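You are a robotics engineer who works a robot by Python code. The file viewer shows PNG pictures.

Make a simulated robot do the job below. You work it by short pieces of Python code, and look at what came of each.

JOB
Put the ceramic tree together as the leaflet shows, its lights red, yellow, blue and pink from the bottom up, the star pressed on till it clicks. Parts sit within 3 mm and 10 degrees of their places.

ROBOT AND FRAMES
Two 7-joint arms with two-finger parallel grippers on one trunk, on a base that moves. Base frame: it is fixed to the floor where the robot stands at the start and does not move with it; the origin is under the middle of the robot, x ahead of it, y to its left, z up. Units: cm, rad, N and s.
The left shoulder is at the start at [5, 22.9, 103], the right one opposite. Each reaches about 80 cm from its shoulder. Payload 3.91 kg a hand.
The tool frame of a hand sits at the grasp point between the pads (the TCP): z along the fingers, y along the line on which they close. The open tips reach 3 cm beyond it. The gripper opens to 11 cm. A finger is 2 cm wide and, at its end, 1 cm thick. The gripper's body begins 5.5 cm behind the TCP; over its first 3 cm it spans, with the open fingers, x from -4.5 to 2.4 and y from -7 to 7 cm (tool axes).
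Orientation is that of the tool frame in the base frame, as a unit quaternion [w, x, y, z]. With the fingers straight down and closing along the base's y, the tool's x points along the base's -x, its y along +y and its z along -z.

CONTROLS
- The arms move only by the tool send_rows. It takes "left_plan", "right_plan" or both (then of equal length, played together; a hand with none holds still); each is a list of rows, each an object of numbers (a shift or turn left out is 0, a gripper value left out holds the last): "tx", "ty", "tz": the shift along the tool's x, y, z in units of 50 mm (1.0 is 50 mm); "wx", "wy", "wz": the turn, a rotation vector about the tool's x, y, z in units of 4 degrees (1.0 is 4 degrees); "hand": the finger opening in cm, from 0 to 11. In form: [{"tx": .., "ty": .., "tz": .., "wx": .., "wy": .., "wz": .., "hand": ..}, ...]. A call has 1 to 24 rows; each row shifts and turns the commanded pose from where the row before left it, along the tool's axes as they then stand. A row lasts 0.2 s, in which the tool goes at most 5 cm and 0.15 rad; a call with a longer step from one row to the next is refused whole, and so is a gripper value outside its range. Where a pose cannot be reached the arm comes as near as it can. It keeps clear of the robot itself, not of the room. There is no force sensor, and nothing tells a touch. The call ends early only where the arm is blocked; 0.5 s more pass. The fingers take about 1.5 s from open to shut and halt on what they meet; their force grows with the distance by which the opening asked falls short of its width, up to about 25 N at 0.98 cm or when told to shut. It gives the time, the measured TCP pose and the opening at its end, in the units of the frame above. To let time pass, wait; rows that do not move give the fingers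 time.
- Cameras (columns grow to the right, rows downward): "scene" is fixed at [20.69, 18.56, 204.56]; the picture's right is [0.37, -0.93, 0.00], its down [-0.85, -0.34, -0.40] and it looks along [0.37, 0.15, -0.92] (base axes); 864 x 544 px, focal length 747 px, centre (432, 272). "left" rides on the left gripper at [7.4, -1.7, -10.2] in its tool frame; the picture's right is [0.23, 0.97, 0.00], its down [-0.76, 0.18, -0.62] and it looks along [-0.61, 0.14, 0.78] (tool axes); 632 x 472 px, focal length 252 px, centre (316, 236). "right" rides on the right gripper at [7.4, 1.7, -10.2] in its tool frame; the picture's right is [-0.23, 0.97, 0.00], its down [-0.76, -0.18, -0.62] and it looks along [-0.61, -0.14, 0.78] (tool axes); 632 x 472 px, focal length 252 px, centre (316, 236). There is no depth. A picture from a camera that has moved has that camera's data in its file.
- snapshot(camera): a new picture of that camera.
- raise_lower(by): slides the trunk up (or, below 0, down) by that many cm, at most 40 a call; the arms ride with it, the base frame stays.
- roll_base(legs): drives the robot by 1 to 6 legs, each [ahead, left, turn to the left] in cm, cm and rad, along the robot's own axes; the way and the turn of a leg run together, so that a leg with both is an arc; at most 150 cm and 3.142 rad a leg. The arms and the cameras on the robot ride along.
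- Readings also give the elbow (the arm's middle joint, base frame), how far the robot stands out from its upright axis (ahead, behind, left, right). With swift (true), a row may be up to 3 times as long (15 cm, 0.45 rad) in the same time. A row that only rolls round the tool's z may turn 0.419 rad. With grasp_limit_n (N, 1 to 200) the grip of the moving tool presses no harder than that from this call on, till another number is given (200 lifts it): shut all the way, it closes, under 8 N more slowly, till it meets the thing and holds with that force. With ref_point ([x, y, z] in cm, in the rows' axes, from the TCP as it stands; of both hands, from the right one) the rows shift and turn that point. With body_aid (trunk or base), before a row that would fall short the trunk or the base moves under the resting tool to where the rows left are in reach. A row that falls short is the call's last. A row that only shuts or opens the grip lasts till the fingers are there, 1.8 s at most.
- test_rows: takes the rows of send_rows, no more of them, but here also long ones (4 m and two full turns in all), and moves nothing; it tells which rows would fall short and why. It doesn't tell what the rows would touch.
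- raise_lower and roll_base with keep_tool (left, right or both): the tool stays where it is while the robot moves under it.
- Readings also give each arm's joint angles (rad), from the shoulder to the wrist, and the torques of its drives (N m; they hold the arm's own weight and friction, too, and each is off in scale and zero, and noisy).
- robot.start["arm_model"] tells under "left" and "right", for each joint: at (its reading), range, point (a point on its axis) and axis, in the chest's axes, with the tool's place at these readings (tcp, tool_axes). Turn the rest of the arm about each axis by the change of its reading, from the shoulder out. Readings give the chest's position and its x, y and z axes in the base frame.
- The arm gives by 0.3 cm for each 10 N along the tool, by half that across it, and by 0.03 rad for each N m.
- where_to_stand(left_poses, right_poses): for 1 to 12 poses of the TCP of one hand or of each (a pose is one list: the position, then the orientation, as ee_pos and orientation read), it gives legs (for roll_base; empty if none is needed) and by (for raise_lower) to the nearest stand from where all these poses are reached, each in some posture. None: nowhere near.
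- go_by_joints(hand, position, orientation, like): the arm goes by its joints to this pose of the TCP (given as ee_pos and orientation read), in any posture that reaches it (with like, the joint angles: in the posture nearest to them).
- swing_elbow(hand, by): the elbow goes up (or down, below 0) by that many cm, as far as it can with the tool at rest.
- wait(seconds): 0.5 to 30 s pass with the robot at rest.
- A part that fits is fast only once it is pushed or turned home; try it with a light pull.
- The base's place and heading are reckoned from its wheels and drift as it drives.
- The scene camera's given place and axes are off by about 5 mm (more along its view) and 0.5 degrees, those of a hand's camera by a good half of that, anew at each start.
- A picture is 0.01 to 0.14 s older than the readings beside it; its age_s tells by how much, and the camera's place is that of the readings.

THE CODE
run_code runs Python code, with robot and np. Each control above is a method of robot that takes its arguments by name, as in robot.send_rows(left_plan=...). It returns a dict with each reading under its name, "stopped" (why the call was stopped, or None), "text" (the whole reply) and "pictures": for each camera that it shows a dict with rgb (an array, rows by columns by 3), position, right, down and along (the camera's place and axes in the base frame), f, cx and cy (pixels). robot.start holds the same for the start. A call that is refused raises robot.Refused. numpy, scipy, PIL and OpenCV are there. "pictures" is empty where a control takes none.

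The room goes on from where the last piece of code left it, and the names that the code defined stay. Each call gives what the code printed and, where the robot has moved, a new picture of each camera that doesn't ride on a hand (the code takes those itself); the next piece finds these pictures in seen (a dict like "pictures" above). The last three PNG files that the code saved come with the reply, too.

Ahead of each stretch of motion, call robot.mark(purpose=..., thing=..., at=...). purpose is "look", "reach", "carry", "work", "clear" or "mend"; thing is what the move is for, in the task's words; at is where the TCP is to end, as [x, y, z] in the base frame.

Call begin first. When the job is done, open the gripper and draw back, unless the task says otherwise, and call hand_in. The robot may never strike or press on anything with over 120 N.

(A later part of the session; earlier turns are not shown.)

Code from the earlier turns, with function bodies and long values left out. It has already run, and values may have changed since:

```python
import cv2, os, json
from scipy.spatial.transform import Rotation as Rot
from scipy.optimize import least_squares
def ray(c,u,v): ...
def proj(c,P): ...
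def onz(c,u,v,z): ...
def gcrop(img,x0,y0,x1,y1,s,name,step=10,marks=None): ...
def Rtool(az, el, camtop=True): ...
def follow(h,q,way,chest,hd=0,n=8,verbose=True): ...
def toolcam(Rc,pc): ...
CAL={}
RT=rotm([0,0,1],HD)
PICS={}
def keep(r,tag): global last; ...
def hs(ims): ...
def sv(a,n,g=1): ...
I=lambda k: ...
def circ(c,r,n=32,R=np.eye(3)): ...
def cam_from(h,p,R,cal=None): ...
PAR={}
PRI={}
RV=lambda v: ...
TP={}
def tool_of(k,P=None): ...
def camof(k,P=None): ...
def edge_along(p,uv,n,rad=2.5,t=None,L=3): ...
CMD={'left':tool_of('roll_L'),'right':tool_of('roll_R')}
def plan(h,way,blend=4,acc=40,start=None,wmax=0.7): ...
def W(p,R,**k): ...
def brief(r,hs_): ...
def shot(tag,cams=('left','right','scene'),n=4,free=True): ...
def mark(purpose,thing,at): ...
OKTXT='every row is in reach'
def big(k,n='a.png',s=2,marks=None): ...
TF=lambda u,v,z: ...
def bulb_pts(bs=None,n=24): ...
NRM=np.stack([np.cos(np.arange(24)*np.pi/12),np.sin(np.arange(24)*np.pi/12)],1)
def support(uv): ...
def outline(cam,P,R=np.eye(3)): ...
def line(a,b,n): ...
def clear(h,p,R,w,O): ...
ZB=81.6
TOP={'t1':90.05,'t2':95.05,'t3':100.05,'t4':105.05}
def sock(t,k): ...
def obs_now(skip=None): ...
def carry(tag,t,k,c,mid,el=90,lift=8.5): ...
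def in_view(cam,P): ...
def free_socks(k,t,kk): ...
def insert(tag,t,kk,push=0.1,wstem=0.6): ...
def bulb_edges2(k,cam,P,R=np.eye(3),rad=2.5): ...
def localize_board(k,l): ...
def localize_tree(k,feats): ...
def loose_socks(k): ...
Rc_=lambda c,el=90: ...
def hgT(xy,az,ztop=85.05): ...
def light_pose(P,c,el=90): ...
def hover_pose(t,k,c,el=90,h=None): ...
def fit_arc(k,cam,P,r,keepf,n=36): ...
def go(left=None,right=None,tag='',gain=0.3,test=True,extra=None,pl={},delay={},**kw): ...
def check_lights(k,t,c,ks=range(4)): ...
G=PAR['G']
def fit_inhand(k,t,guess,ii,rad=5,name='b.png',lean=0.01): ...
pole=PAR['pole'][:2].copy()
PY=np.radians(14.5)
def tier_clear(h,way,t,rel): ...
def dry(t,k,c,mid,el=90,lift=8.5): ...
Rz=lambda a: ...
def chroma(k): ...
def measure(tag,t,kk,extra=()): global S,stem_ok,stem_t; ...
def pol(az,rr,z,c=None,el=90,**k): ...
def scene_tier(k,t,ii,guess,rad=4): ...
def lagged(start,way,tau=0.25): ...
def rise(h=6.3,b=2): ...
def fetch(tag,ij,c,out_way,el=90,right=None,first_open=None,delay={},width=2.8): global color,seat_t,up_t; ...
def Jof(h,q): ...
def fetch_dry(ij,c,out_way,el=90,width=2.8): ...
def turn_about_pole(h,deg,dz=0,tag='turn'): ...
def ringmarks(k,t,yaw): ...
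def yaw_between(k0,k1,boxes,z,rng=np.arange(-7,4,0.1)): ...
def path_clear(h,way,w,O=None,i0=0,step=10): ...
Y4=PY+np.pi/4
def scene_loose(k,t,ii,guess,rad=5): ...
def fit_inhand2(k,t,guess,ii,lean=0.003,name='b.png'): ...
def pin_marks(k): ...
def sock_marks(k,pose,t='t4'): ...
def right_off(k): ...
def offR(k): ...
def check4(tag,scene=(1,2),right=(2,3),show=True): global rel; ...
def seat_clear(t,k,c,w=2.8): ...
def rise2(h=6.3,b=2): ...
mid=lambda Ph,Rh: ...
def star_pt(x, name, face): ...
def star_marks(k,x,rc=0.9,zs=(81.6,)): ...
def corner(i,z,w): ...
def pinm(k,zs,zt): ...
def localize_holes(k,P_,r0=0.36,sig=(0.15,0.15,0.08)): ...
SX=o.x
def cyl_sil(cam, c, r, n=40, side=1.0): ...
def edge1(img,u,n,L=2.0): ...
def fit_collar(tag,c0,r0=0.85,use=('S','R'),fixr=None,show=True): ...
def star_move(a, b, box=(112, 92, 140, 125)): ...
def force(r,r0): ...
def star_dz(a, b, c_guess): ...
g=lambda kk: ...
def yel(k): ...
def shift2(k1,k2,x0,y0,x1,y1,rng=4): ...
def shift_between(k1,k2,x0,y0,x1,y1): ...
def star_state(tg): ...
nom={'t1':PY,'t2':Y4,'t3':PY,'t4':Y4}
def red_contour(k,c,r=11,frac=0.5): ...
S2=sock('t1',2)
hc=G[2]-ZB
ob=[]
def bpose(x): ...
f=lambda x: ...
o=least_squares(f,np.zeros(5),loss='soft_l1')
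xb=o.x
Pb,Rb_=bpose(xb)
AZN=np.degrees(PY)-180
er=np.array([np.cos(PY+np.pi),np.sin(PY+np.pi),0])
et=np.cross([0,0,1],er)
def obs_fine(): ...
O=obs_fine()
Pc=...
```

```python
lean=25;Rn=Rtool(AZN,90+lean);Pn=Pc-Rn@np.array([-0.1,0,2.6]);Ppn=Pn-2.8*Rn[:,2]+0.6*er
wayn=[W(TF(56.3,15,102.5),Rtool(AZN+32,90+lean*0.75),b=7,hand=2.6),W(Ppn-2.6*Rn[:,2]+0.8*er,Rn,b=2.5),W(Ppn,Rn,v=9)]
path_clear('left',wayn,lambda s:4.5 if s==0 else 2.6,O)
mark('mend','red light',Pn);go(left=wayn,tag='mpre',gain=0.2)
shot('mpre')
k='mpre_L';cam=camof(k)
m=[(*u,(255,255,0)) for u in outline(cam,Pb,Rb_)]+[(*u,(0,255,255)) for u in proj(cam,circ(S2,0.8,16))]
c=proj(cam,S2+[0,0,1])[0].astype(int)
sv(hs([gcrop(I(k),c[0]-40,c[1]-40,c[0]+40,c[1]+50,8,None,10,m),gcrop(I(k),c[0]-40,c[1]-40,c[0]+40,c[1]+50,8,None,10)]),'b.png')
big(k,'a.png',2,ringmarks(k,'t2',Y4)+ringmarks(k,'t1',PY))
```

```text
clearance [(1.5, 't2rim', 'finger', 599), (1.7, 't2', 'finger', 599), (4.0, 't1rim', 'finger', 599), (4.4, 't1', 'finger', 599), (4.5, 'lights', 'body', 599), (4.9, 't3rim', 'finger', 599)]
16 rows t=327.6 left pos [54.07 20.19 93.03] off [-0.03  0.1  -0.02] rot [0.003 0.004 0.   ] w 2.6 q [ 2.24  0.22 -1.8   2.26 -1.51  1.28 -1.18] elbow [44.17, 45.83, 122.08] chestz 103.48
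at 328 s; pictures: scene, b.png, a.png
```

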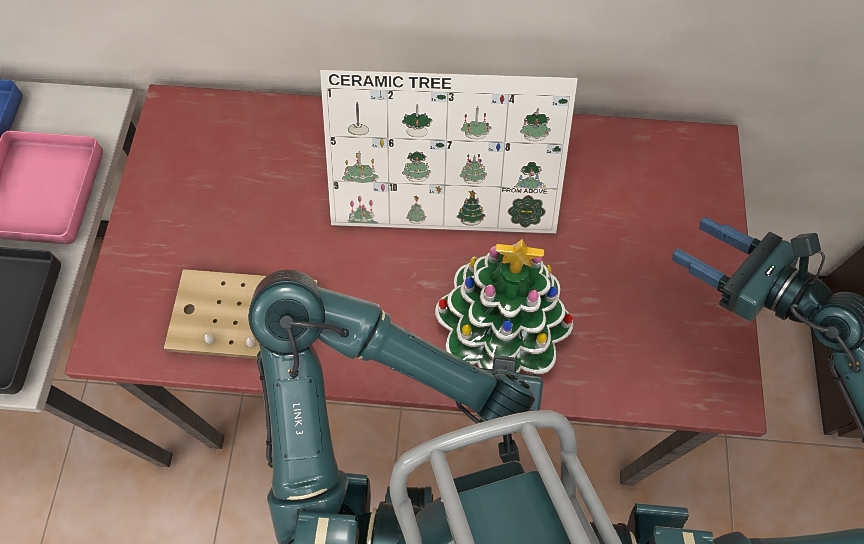

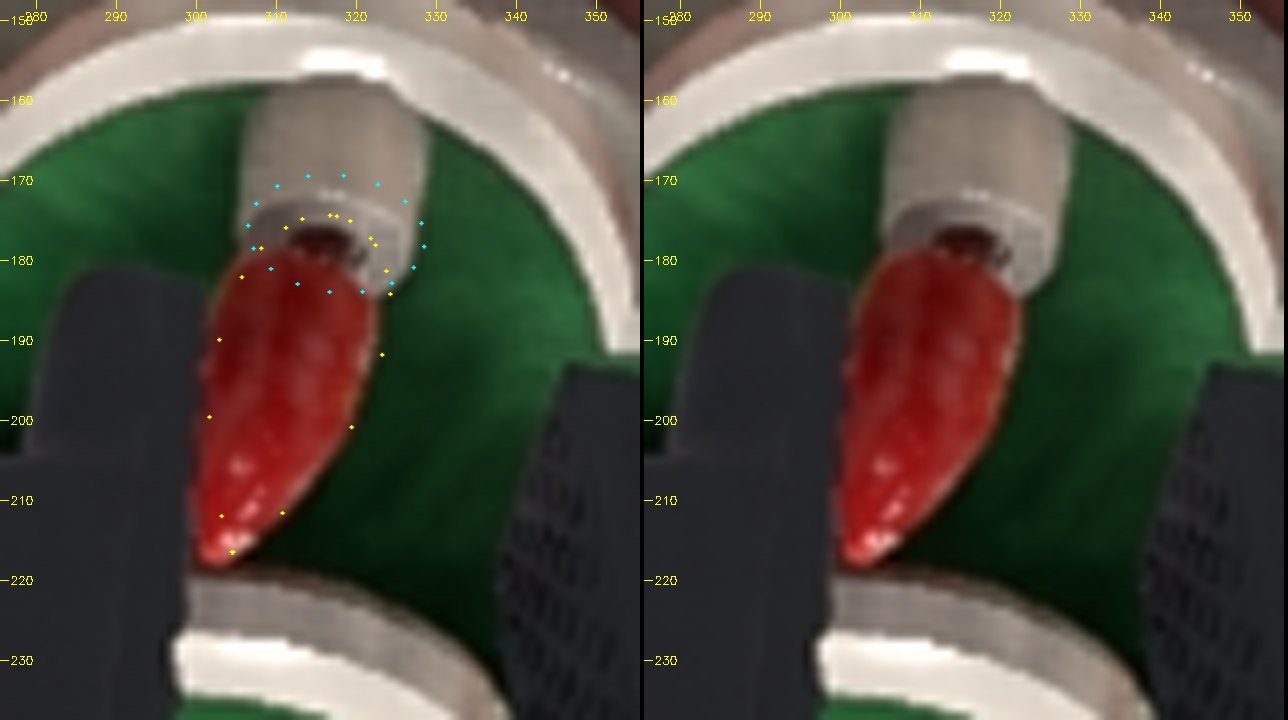

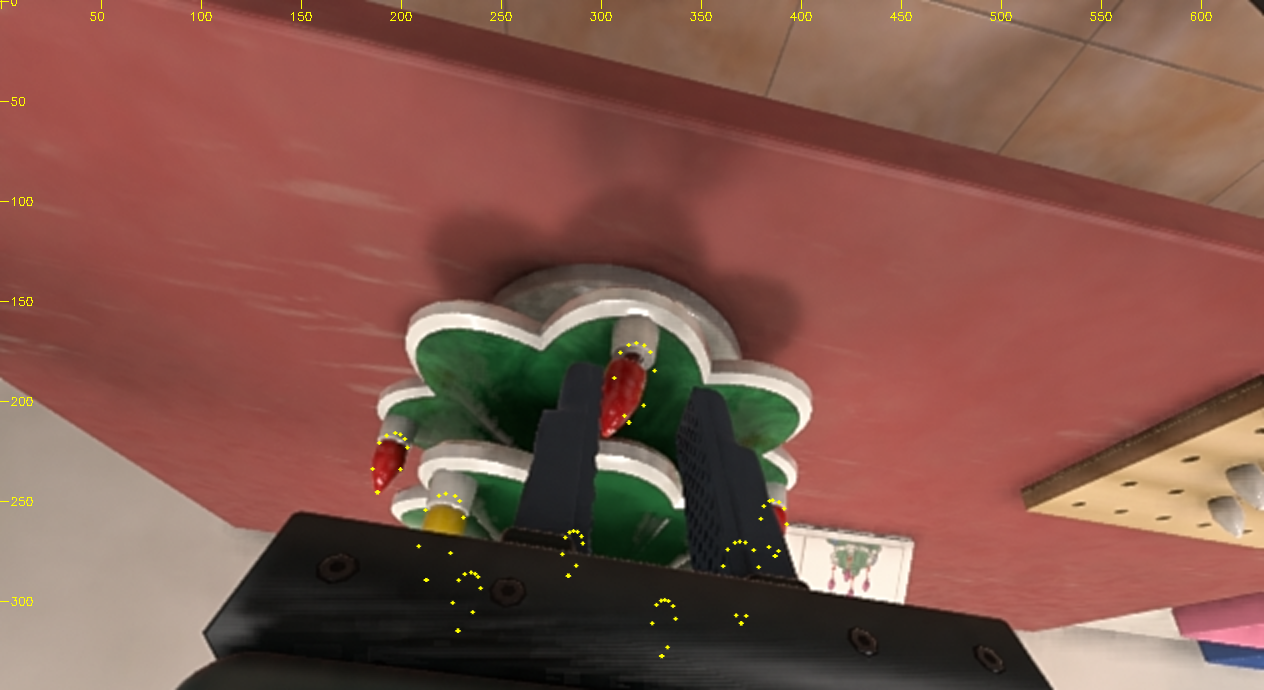

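```python
k='mpre_L';PAR.pop('d_'+k,None);cam=camof(k)
g=(255*(I(k)/255.)**0.8).astype(np.uint8)
# socket: sides of its wall and the near edge of its top
pts=[(305.2,175.5),(306.0,164.0),(328.6,168.0),(327.2,179.0)]
def sock_res(c):
    sil=proj(c,np.vstack([circ(S2-[0,0,h],0.79,48) for h in np.linspace(0,1.2,7)]));up=proj(c,S2+[0,0,1])[0]-proj(c,S2)[0];up/=np.linalg.norm(up);n=np.array([up[1],-up[0]])
    E=[edge_along(PICS[k],np.array(p_),n*s,1.5,L=1)[0] for p_,s in zip(pts,(-1,-1,1,1))]
    top=edge_along(PICS[k],np.array([317.3,171.6]),-up,1.2,L=1)[0];ring=proj(c,circ(S2,0.76,60))
    return np.array([(sil@n).min()-np.mean([e@n for e in E[:2]]),(sil@n).max()-np.mean([e@n for e in E[2:]]),(ring@up).min()-np.array([317.3,171.6])@up])
print(sock_res(cam));p_,R_=TP[k]
o=least_squares(lambda x:np.r_[sock_res(cam_from('left',p_+x[:3],RV(x[3:])@R_))/0.4,(x[:3]-[0.2,0.02,-0.03])/[0.1,0.12,0.06],x[3:]/0.002],np.zeros(6));print(o.x,o.fun[:3])
PAR['d_'+k]=o.x;PRI['d_'+k]=(np.zeros(6),np.array([.06]*3+[.002]*3));cam=camof(k);tl=tool_of(k)
cont=red_contour(k,np.array([311,198]),28);sL=support(cont)
f=lambda x:np.concatenate([(support(proj(c_,bpose(x)[0]+bulb_pts()@bpose(x)[1].T))-sn-ds)/0.6 for c_,ds,sn in ob]+[(support(proj(cam,bpose(x)[0]+bulb_pts()@bpose(x)[1].T))-sL)/0.5,x[:2]/0.2])
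o=least_squares(f,xb,loss='soft_l1');xb=o.x;Pb,Rb_=bpose(xb)
print('base offset (table)',xb[:3],'lean deg',np.degrees(np.linalg.norm(xb[3:])),'toward',(RT.T@Rb_[:,2]).round(2),'stem end vs hole axis',(RT.T@(Pb-Rb_[:,2]*(hc+1.03)-S2)).round(2),'centre',(RT.T@(Pb-S2)).round(2),'tip',(RT.T@(Pb+2.2*Rb_[:,2]-S2)).round(2))
m=[(*u,(255,255,0)) for u in outline(cam,Pb,Rb_)]+[(*u,(0,255,255)) for u in proj(cam,circ(S2,0.78,16))]+[(*u,(0,255,255)) for u in proj(cam,circ(S2,0.36,8))]
sv(hs([gcrop(I(k),290,155,345,225,9,None,10,m),gcrop(I('end_S'),485,355,517,387,14,None,5,[(*u,(255,255,0)) for u in outline(camof('end_S'),Pb,Rb_)]),gcrop(I('mpre_R'),165,250,215,302,9,None,5,[(*(u+offR('mpre_R')),(255,255,0)) for u in outline(camof('mpre_R'),Pb,Rb_)])]),'b.png')
```

```text
[ 1.734  1.    -1.861]
[-0.038  0.083 -0.127  0.     0.001  0.   ] [ 1.033 -0.641 -0.919]
base offset (table) [ 0.045 -0.085  0.477] lean deg 15.829523647075401 toward [ 0.21 -0.17  0.96] stem end vs hole axis [-0.18  0.09 -0.51] centre [ 0.17 -0.19  1.05] tip [ 0.64 -0.56  3.17]
at 328 s; pictures: b.png
```

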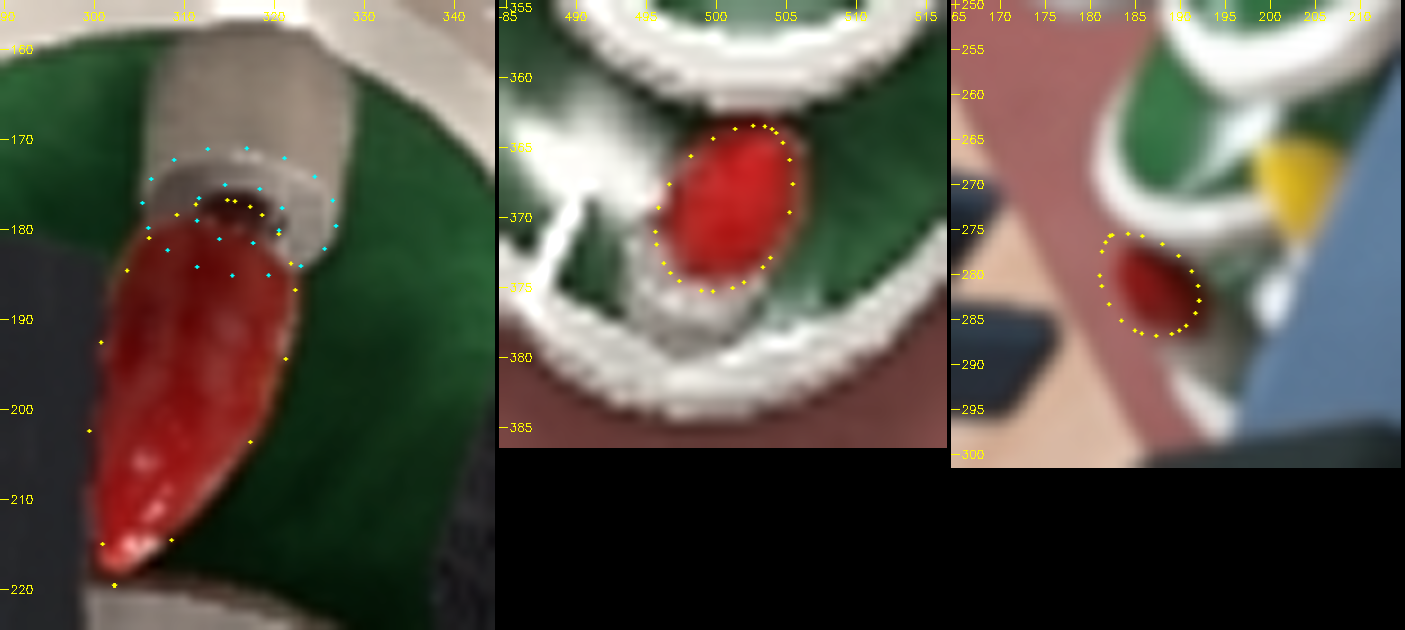

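```python
Q=onz(camof('end_S'),502.3,362.4,90.2);print('t2 lobe radius',np.linalg.norm(Q[:2]-pole))
CMD['left']=tl
Pc=Pb-et*((Pb-S2)@et)-0.06*er;Pn=Pc-Rn@np.array([-0.4,0,2.62])
print(sorted([(v[0],n,v[1]) for n,v in clear('left',Pn,Rn,1.4,O).items()])[:4],RT.T@Pn)
assert np.linalg.norm(Q[:2]-pole)<9.95
go(left=[W(Pn,Rn,v=4)],tag='mat',gain=0)
shot('mat')
k='mat_L';cam=camof(k);c=proj(cam,S2+[0,0,1])[0].astype(int)
sv(hs([gcrop(I(k),c[0]-35,c[1]-40,c[0]+35,c[1]+45,8,None,10,[(*u,(255,255,0)) for u in outline(cam,Pb,Rb_)]+[(*u,(0,255,255)) for u in proj(cam,circ(S2,0.78,16))]),gcrop(I('mat_R'),155,245,215,310,10,None,5)]),'b.png')
print(proj(toolcam(*CAL['left']),np.array([-0.4,0,2.62])))
```

```text
t2 lobe radius 9.616618673117518
[(0.8, 't2rim', 'finger'), (1.0, 't2', 'finger'), (1.3, 't1rim', 'finger'), (1.5, 't1', 'finger')] [59.17   3.247 90.511]
5 rows t=329.1 left pos [55.7  20.33 90.58] off [ 0.09 -0.15  0.07] rot [-0.    -0.005  0.001] w 2.6 q [ 2.18  0.2  -1.87  2.24 -1.61  1.25 -1.16] elbow [45.51, 45.43, 120.47] chestz 103.48 
[[319.286 208.969]]
at 329 s; pictures: scene, b.png
```

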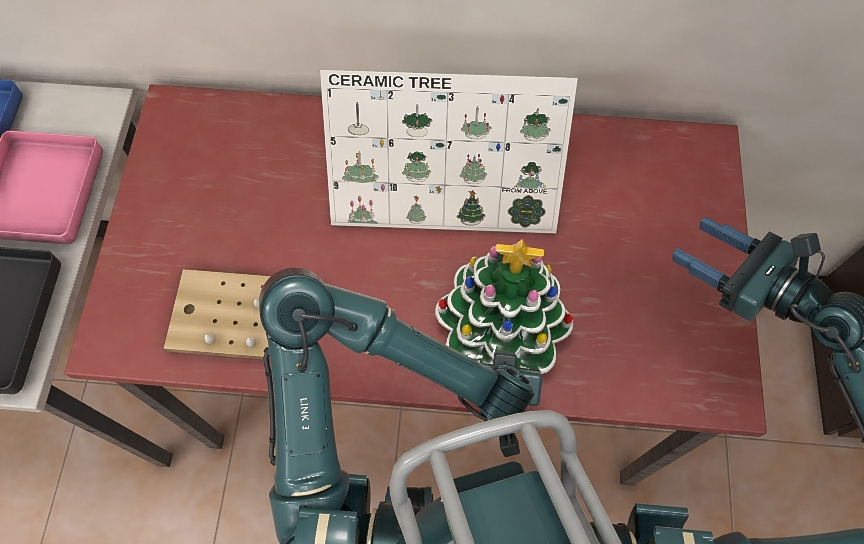

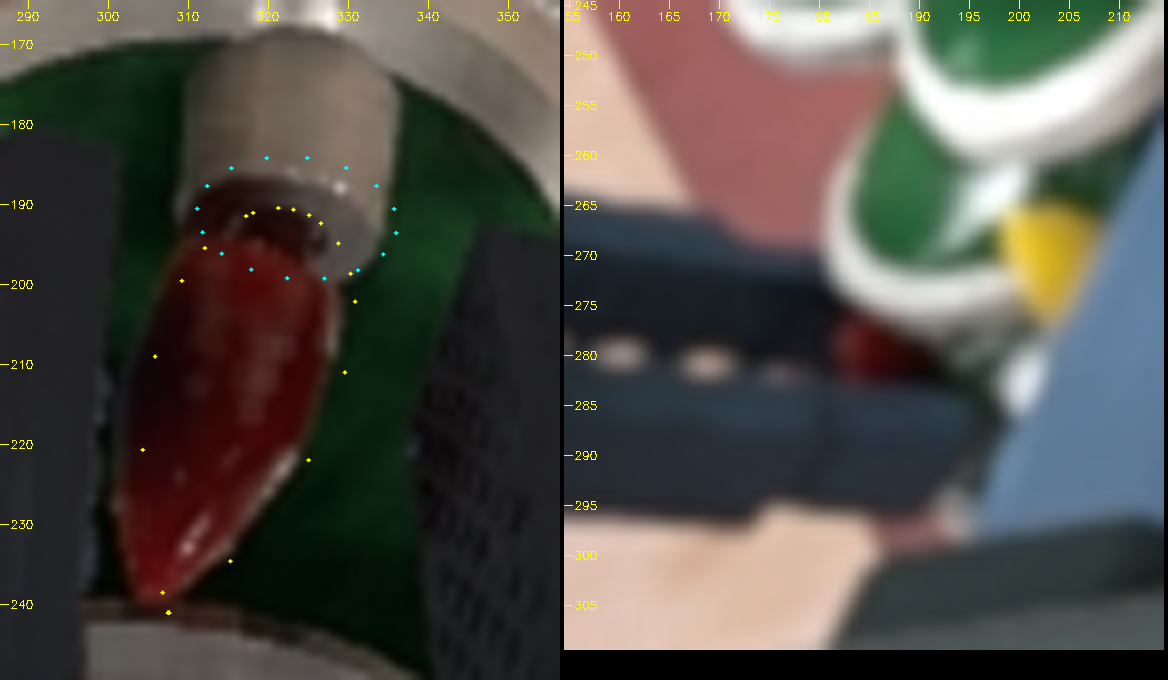

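```python
tc=toolcam(*CAL['left']);tl=tool_of('mat_L');St=tl[1].T@(S2-tl[0]);o_,d_=ray(tc,321.8,193.3);Sm=o_+d_*((St-o_)@d_)/(d_@d_);print('socket in tool',St,Sm)
p,R=CMD['left']
if abs(Sm[1])>0.08: go(left=[W(p+R[:,1]*Sm[1],R,v=2)],tag='mtrim',gain=0)
r=keep(robot.send_rows(left_plan=[{'hand':0}],grasp_limit_n=4),'mgrip');brief(r,['left'])
shot('mgrip')
k='mgrip_L';cam=camof(k)
sv(hs([gcrop(I(k),286,166,356,251,8,None,10),gcrop((255*(I(k)/255.)**0.6).astype(np.uint8),286,166,356,251,8,None,10)]),'b.png')
```

```text
socket in tool [0.322 0.113 3.499] [0.233 0.019 3.467]
t=330.7 left pos [55.74 20.34 90.6 ] off [ 0.13 -0.14  0.09] rot [-0.    -0.005  0.001] w 1.42 q [ 2.18  0.2  -1.87  2.24 -1.61  1.25 -1.16] elbow [45.51, 45.43, 120.47] chestz 103.48
at 331 s; pictures: scene, b.png
```

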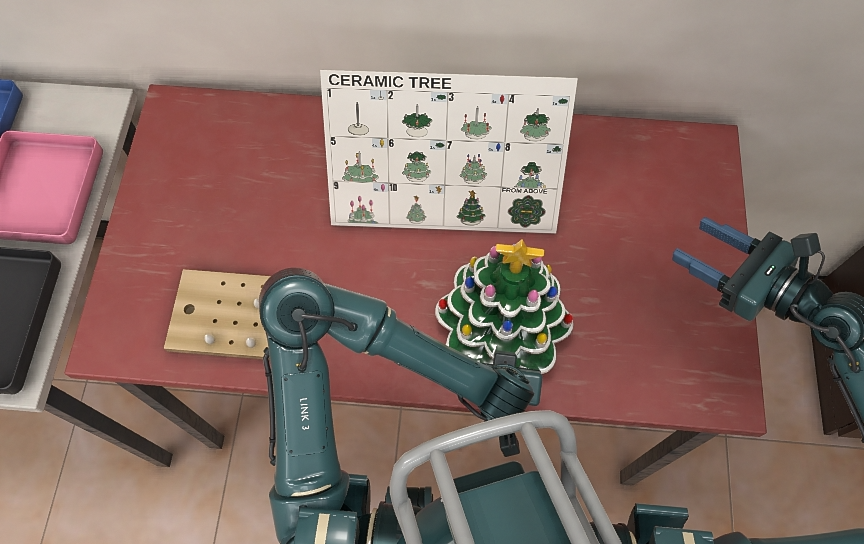

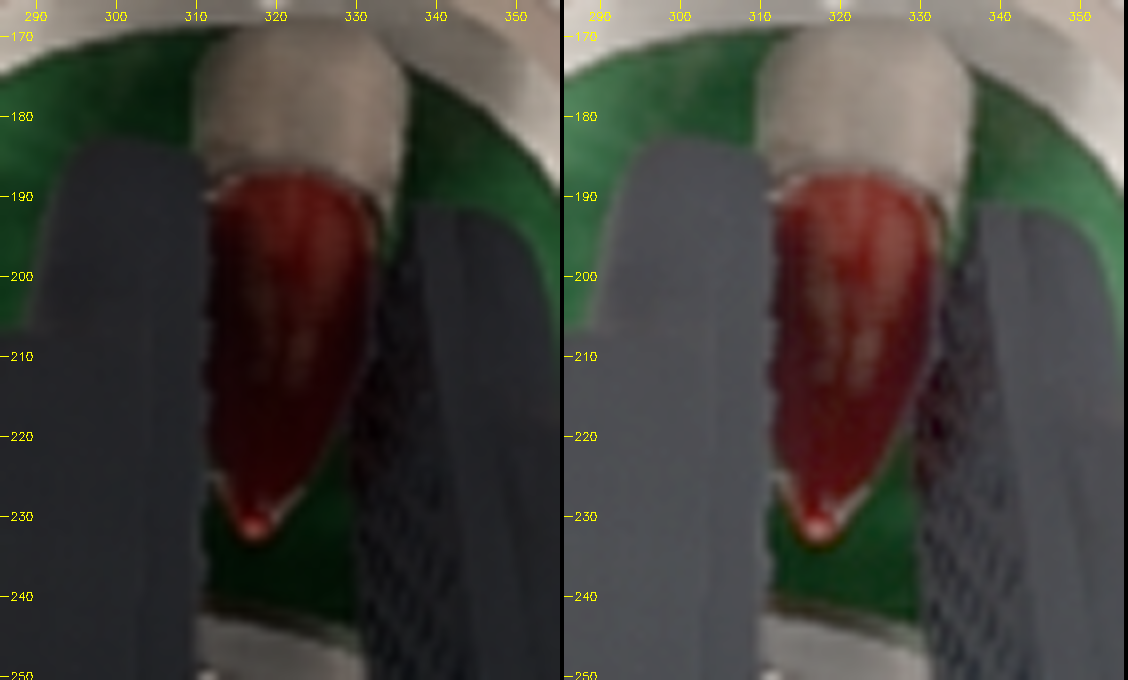

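```python
p,R=CMD['left'];Pend=TF(62,30,106)
mark('clear','red light',Pend)
r=keep(robot.send_rows(left_plan=[{'hand':2.6}],grasp_limit_n=200),'mopen');brief(r,['left'])
shot('mopen');k='mopen_L'
up_=tl[1].T@[0,0,1.];Rz_=Rot.align_vectors([up_],[[0,0,1]])[0].as_matrix()
m=[(*u,(255,255,0)) for u in outline(tc,Sm+up_*hc,Rz_)]+[(*u,(0,255,255)) for u in proj(tc,circ(Sm,0.78,16,Rz_))]
g=(255*(I(k)/255.)**0.6).astype(np.uint8)
sv(hs([gcrop(g,286,166,356,251,8,None,10,m),gcrop(g,286,166,356,251,8,None,10)]),'b.png')
```

```text
t=331.3 left pos [55.74 20.34 90.6 ] off [ 0.13 -0.14  0.09] rot [-0.    -0.005  0.001] w 2.59 q [ 2.18  0.2  -1.87  2.24 -1.61  1.25 -1.16] elbow [45.51, 45.43, 120.47] chestz 103.48
at 331 s; pictures: scene, b.png
```

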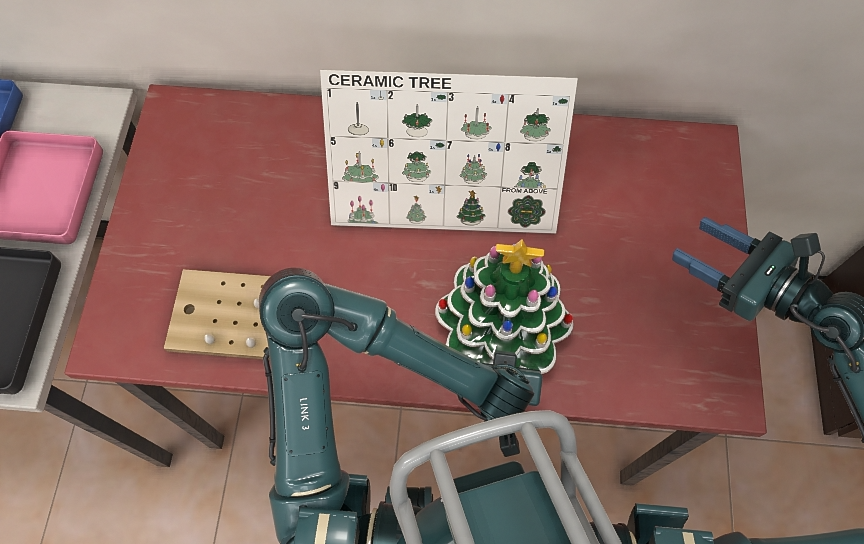

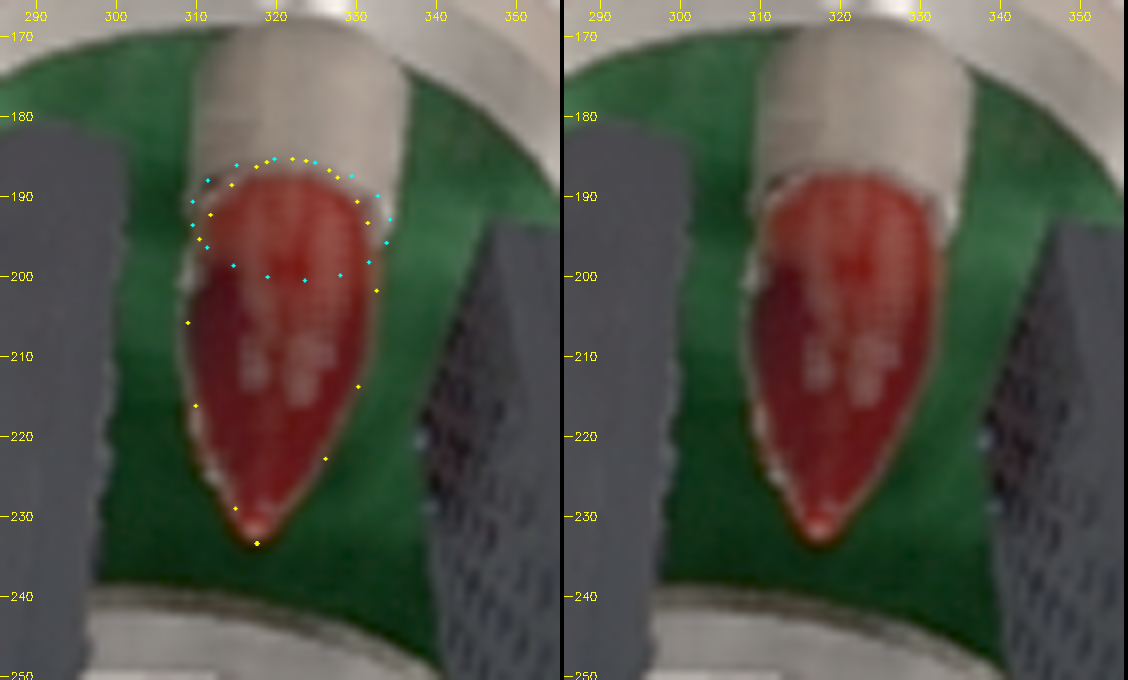

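```python
p,R=CMD['left'];Pend=TF(57,25,104)
way=[W(p-3.2*R[:,2]+0.7*er,R,v=6,b=0),W(p-6*R[:,2]+1.6*er,R,v=12,b=1.4),W(TF(55.5,13,101),Rtool(AZN+5,110),b=5),W(Pend,Rtool(AZN+8,105))]
O=obs_fine();path_clear('left',way,2.6,O,i0=30)
rows=plan('left',way)[0];t=robot.test_rows(left_plan=rows)['text'];print(len(rows),t);assert t.startswith(OKTXT)
mark('clear','red light',Pend);go(left=way,tag='end2')
shot('end2',n=8)
sv(hs([gcrop(I('end2_S'),430,225,590,392,4.6,None,20,sum([ringmarks('end2_S',t,nom[t]) for t in nom],[])),gcrop(I('end2_S'),430,225,590,392,4.6,None,20)]),'a.png')
of=offR('end2_R')
sv(hs([gcrop(I('end2_R'),100,80,320,300,3.4,None,20,[(u+of[0],v+of[1],c) for u,v,c in sum([ringmarks('end2_R',t,nom[t]) for t in nom],[])]),gcrop(I('end2_R'),100,80,320,300,3.4,None,20)]),'b.png')
big('end2_L','c.png')
```

```text
clearance [(1.1, 't2rim', 'finger', 30), (1.5, 't2', 'finger', 30), (2.6, 't1rim', 'finger', 30), (2.9, 't1', 'finger', 30), (3.8, 'lights', 'body', 30), (3.9, 't3rim', 'body', 30)]
12 every row is in reach
12 rows t=334.1 left pos [ 47.32  40.75 104.14] off [0.17 0.12 0.14] rot [ 0.001 -0.006 -0.003] w 2.59 q [ 2.4   1.07 -1.66  2.31 -1.11  1.71 -1.8 ] elbow [25.68, 62.57, 115.16] chestz 103.24
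at 334 s; pictures: scene, a.png, b.png, c.png
```

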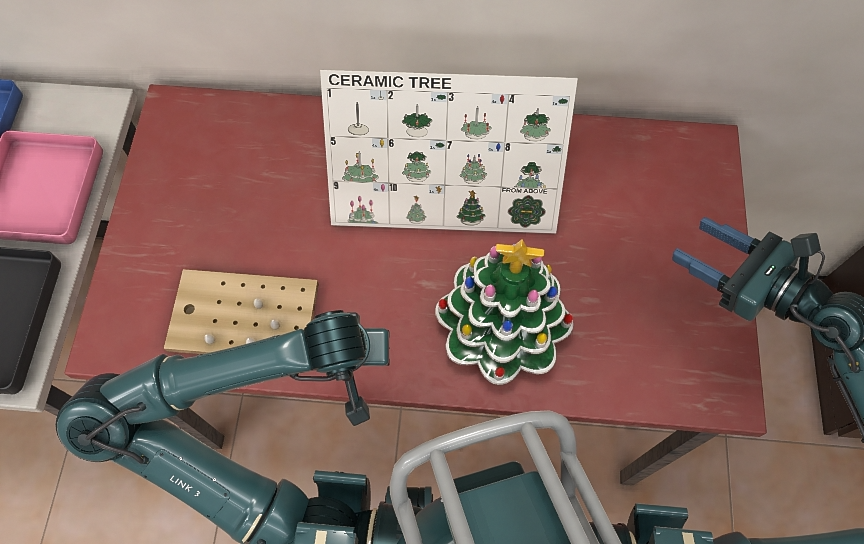

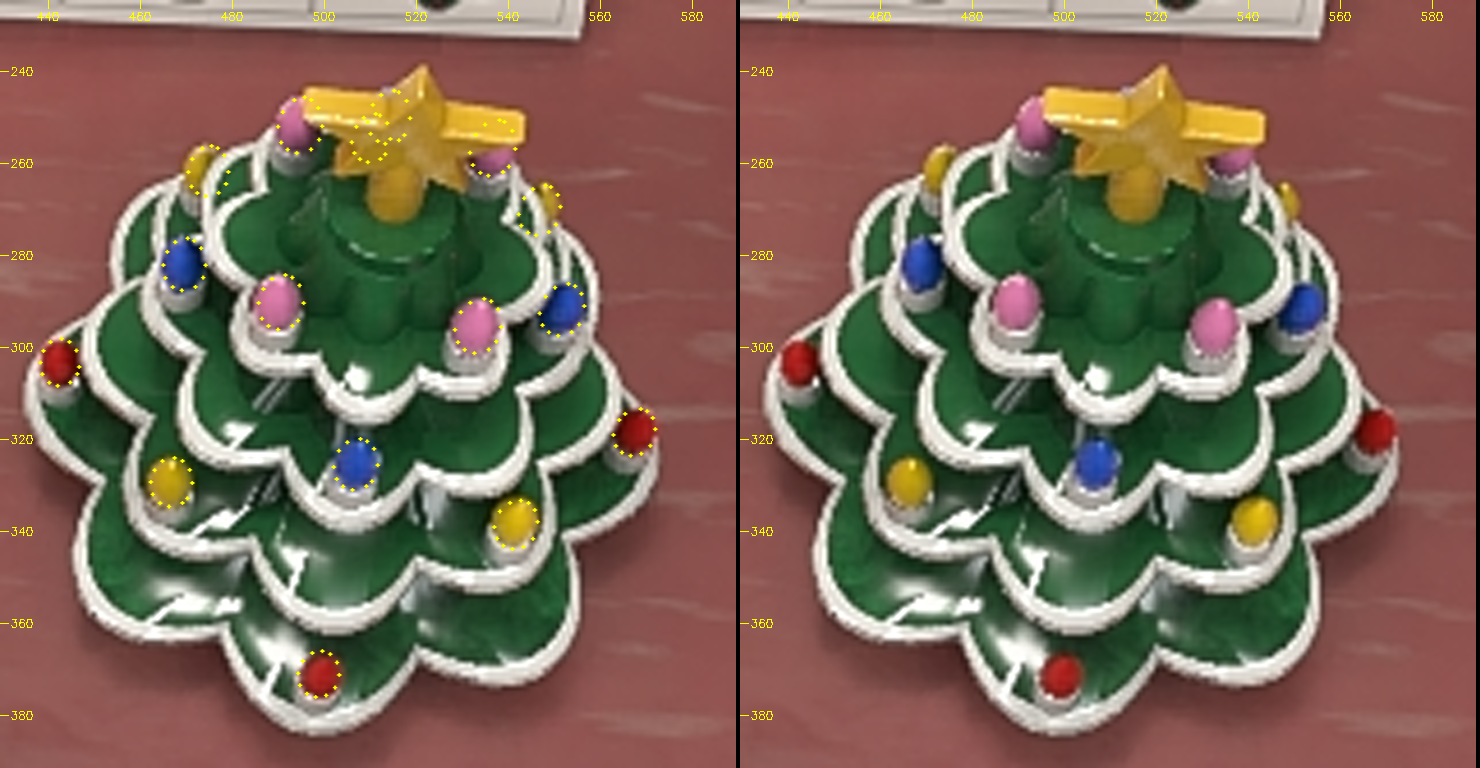

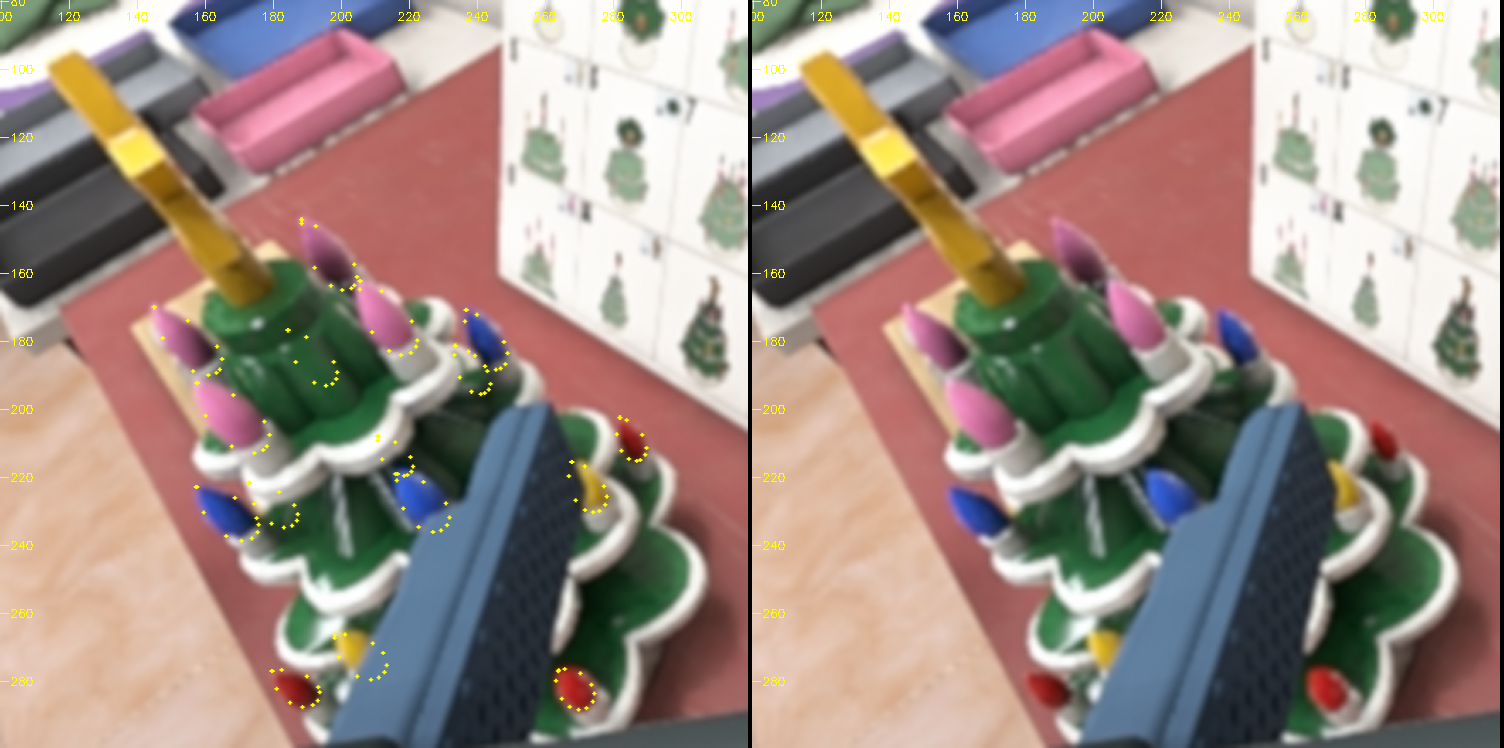

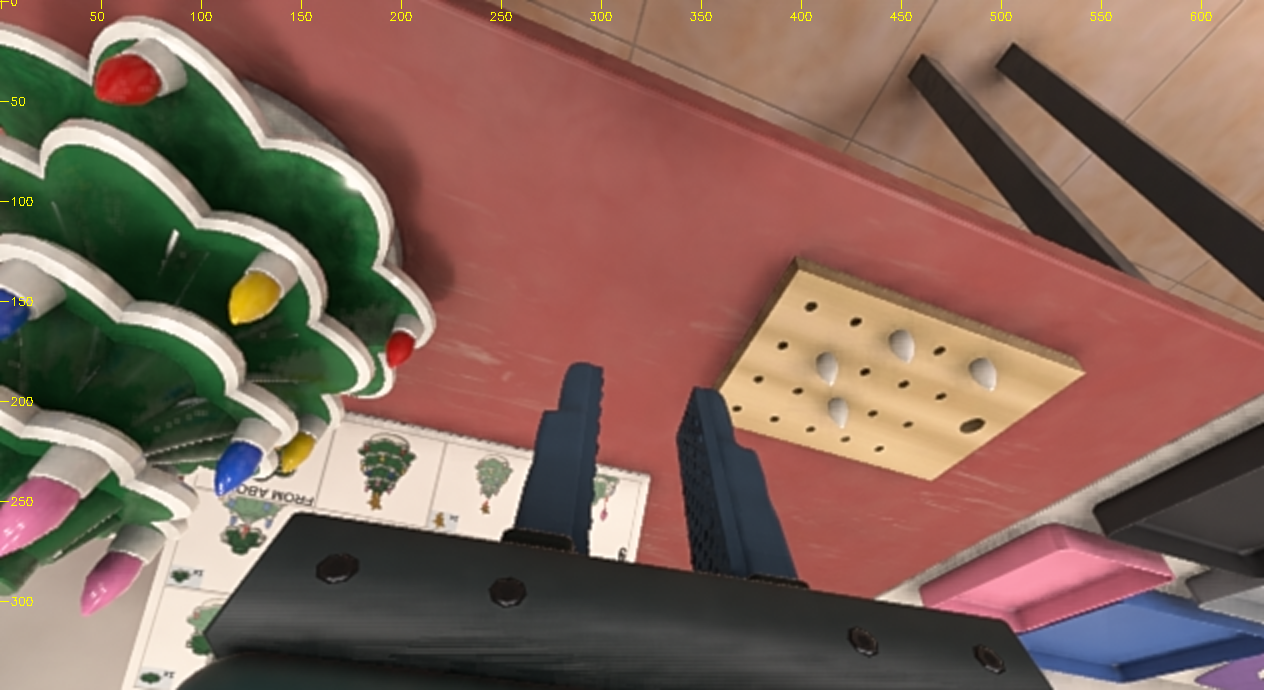

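```python
SXt=np.r_[pole,110.64,PY,SX[4:6],1.1]
sv(hs([gcrop(I('end2_S'),485,230,555,285,9,None,10,star_marks('end2_S',SXt,0.88,(105.62,))),gcrop(I('end2_R'),105,85,195,180,5.2,None,10,[(u+of[0],v+of[1],c) for u,v,c in star_marks('end2_R',SXt,0.88,(105.62,))])]),'a.png')
print('star since release',shift2('end_S','end2_S',494,238,546,274),'board since start',shift2('b1over_S','end2_S',160,325,230,360))
def yel(k): return I(k).astype(np.float32)[:,:,0]
xs=fit_collar('end2',np.array([*pole,105.62]),0.88,fixr=0.88,show=False)
print('tier turns vs placing: t4',yaw_between('p1grip_S','end2_S',[(502,308,540,318)],101.2),'t3',yaw_between('b3grip_S','end2_S',[(490,333,520,340)],96.0),'t2',yaw_between('b1grip_S','end2_S',[(485,350,520,361)],90.9),'t1',yaw_between('b1grip_S','end2_S',[(520,355,556,374)],85.8))
```

```text
star since release [-0.   -0.02] board since start [-0.05 -0.2 ]
collar end [ 66.981  23.478 105.698   0.882] off pole (table) [-0.011  0.032] rms 0.68 offR [ 0.08 -0.31]
tier turns vs placing: t4 (np.float64(-0.9), np.float64(0.982)) t3 (np.float64(0.2), np.float64(0.965)) t2 (np.float64(-0.1), np.float64(0.989)) t1 (np.float64(-0.0), np.float64(0.996))
at 334 s; pictures: a.png
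```

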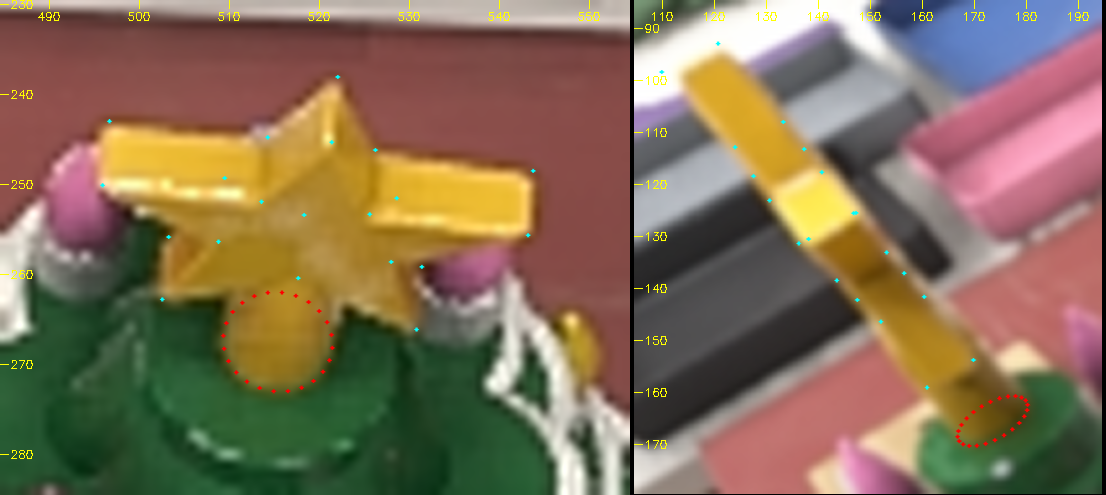

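Request:
hand_in()

```text
Handed in.
```

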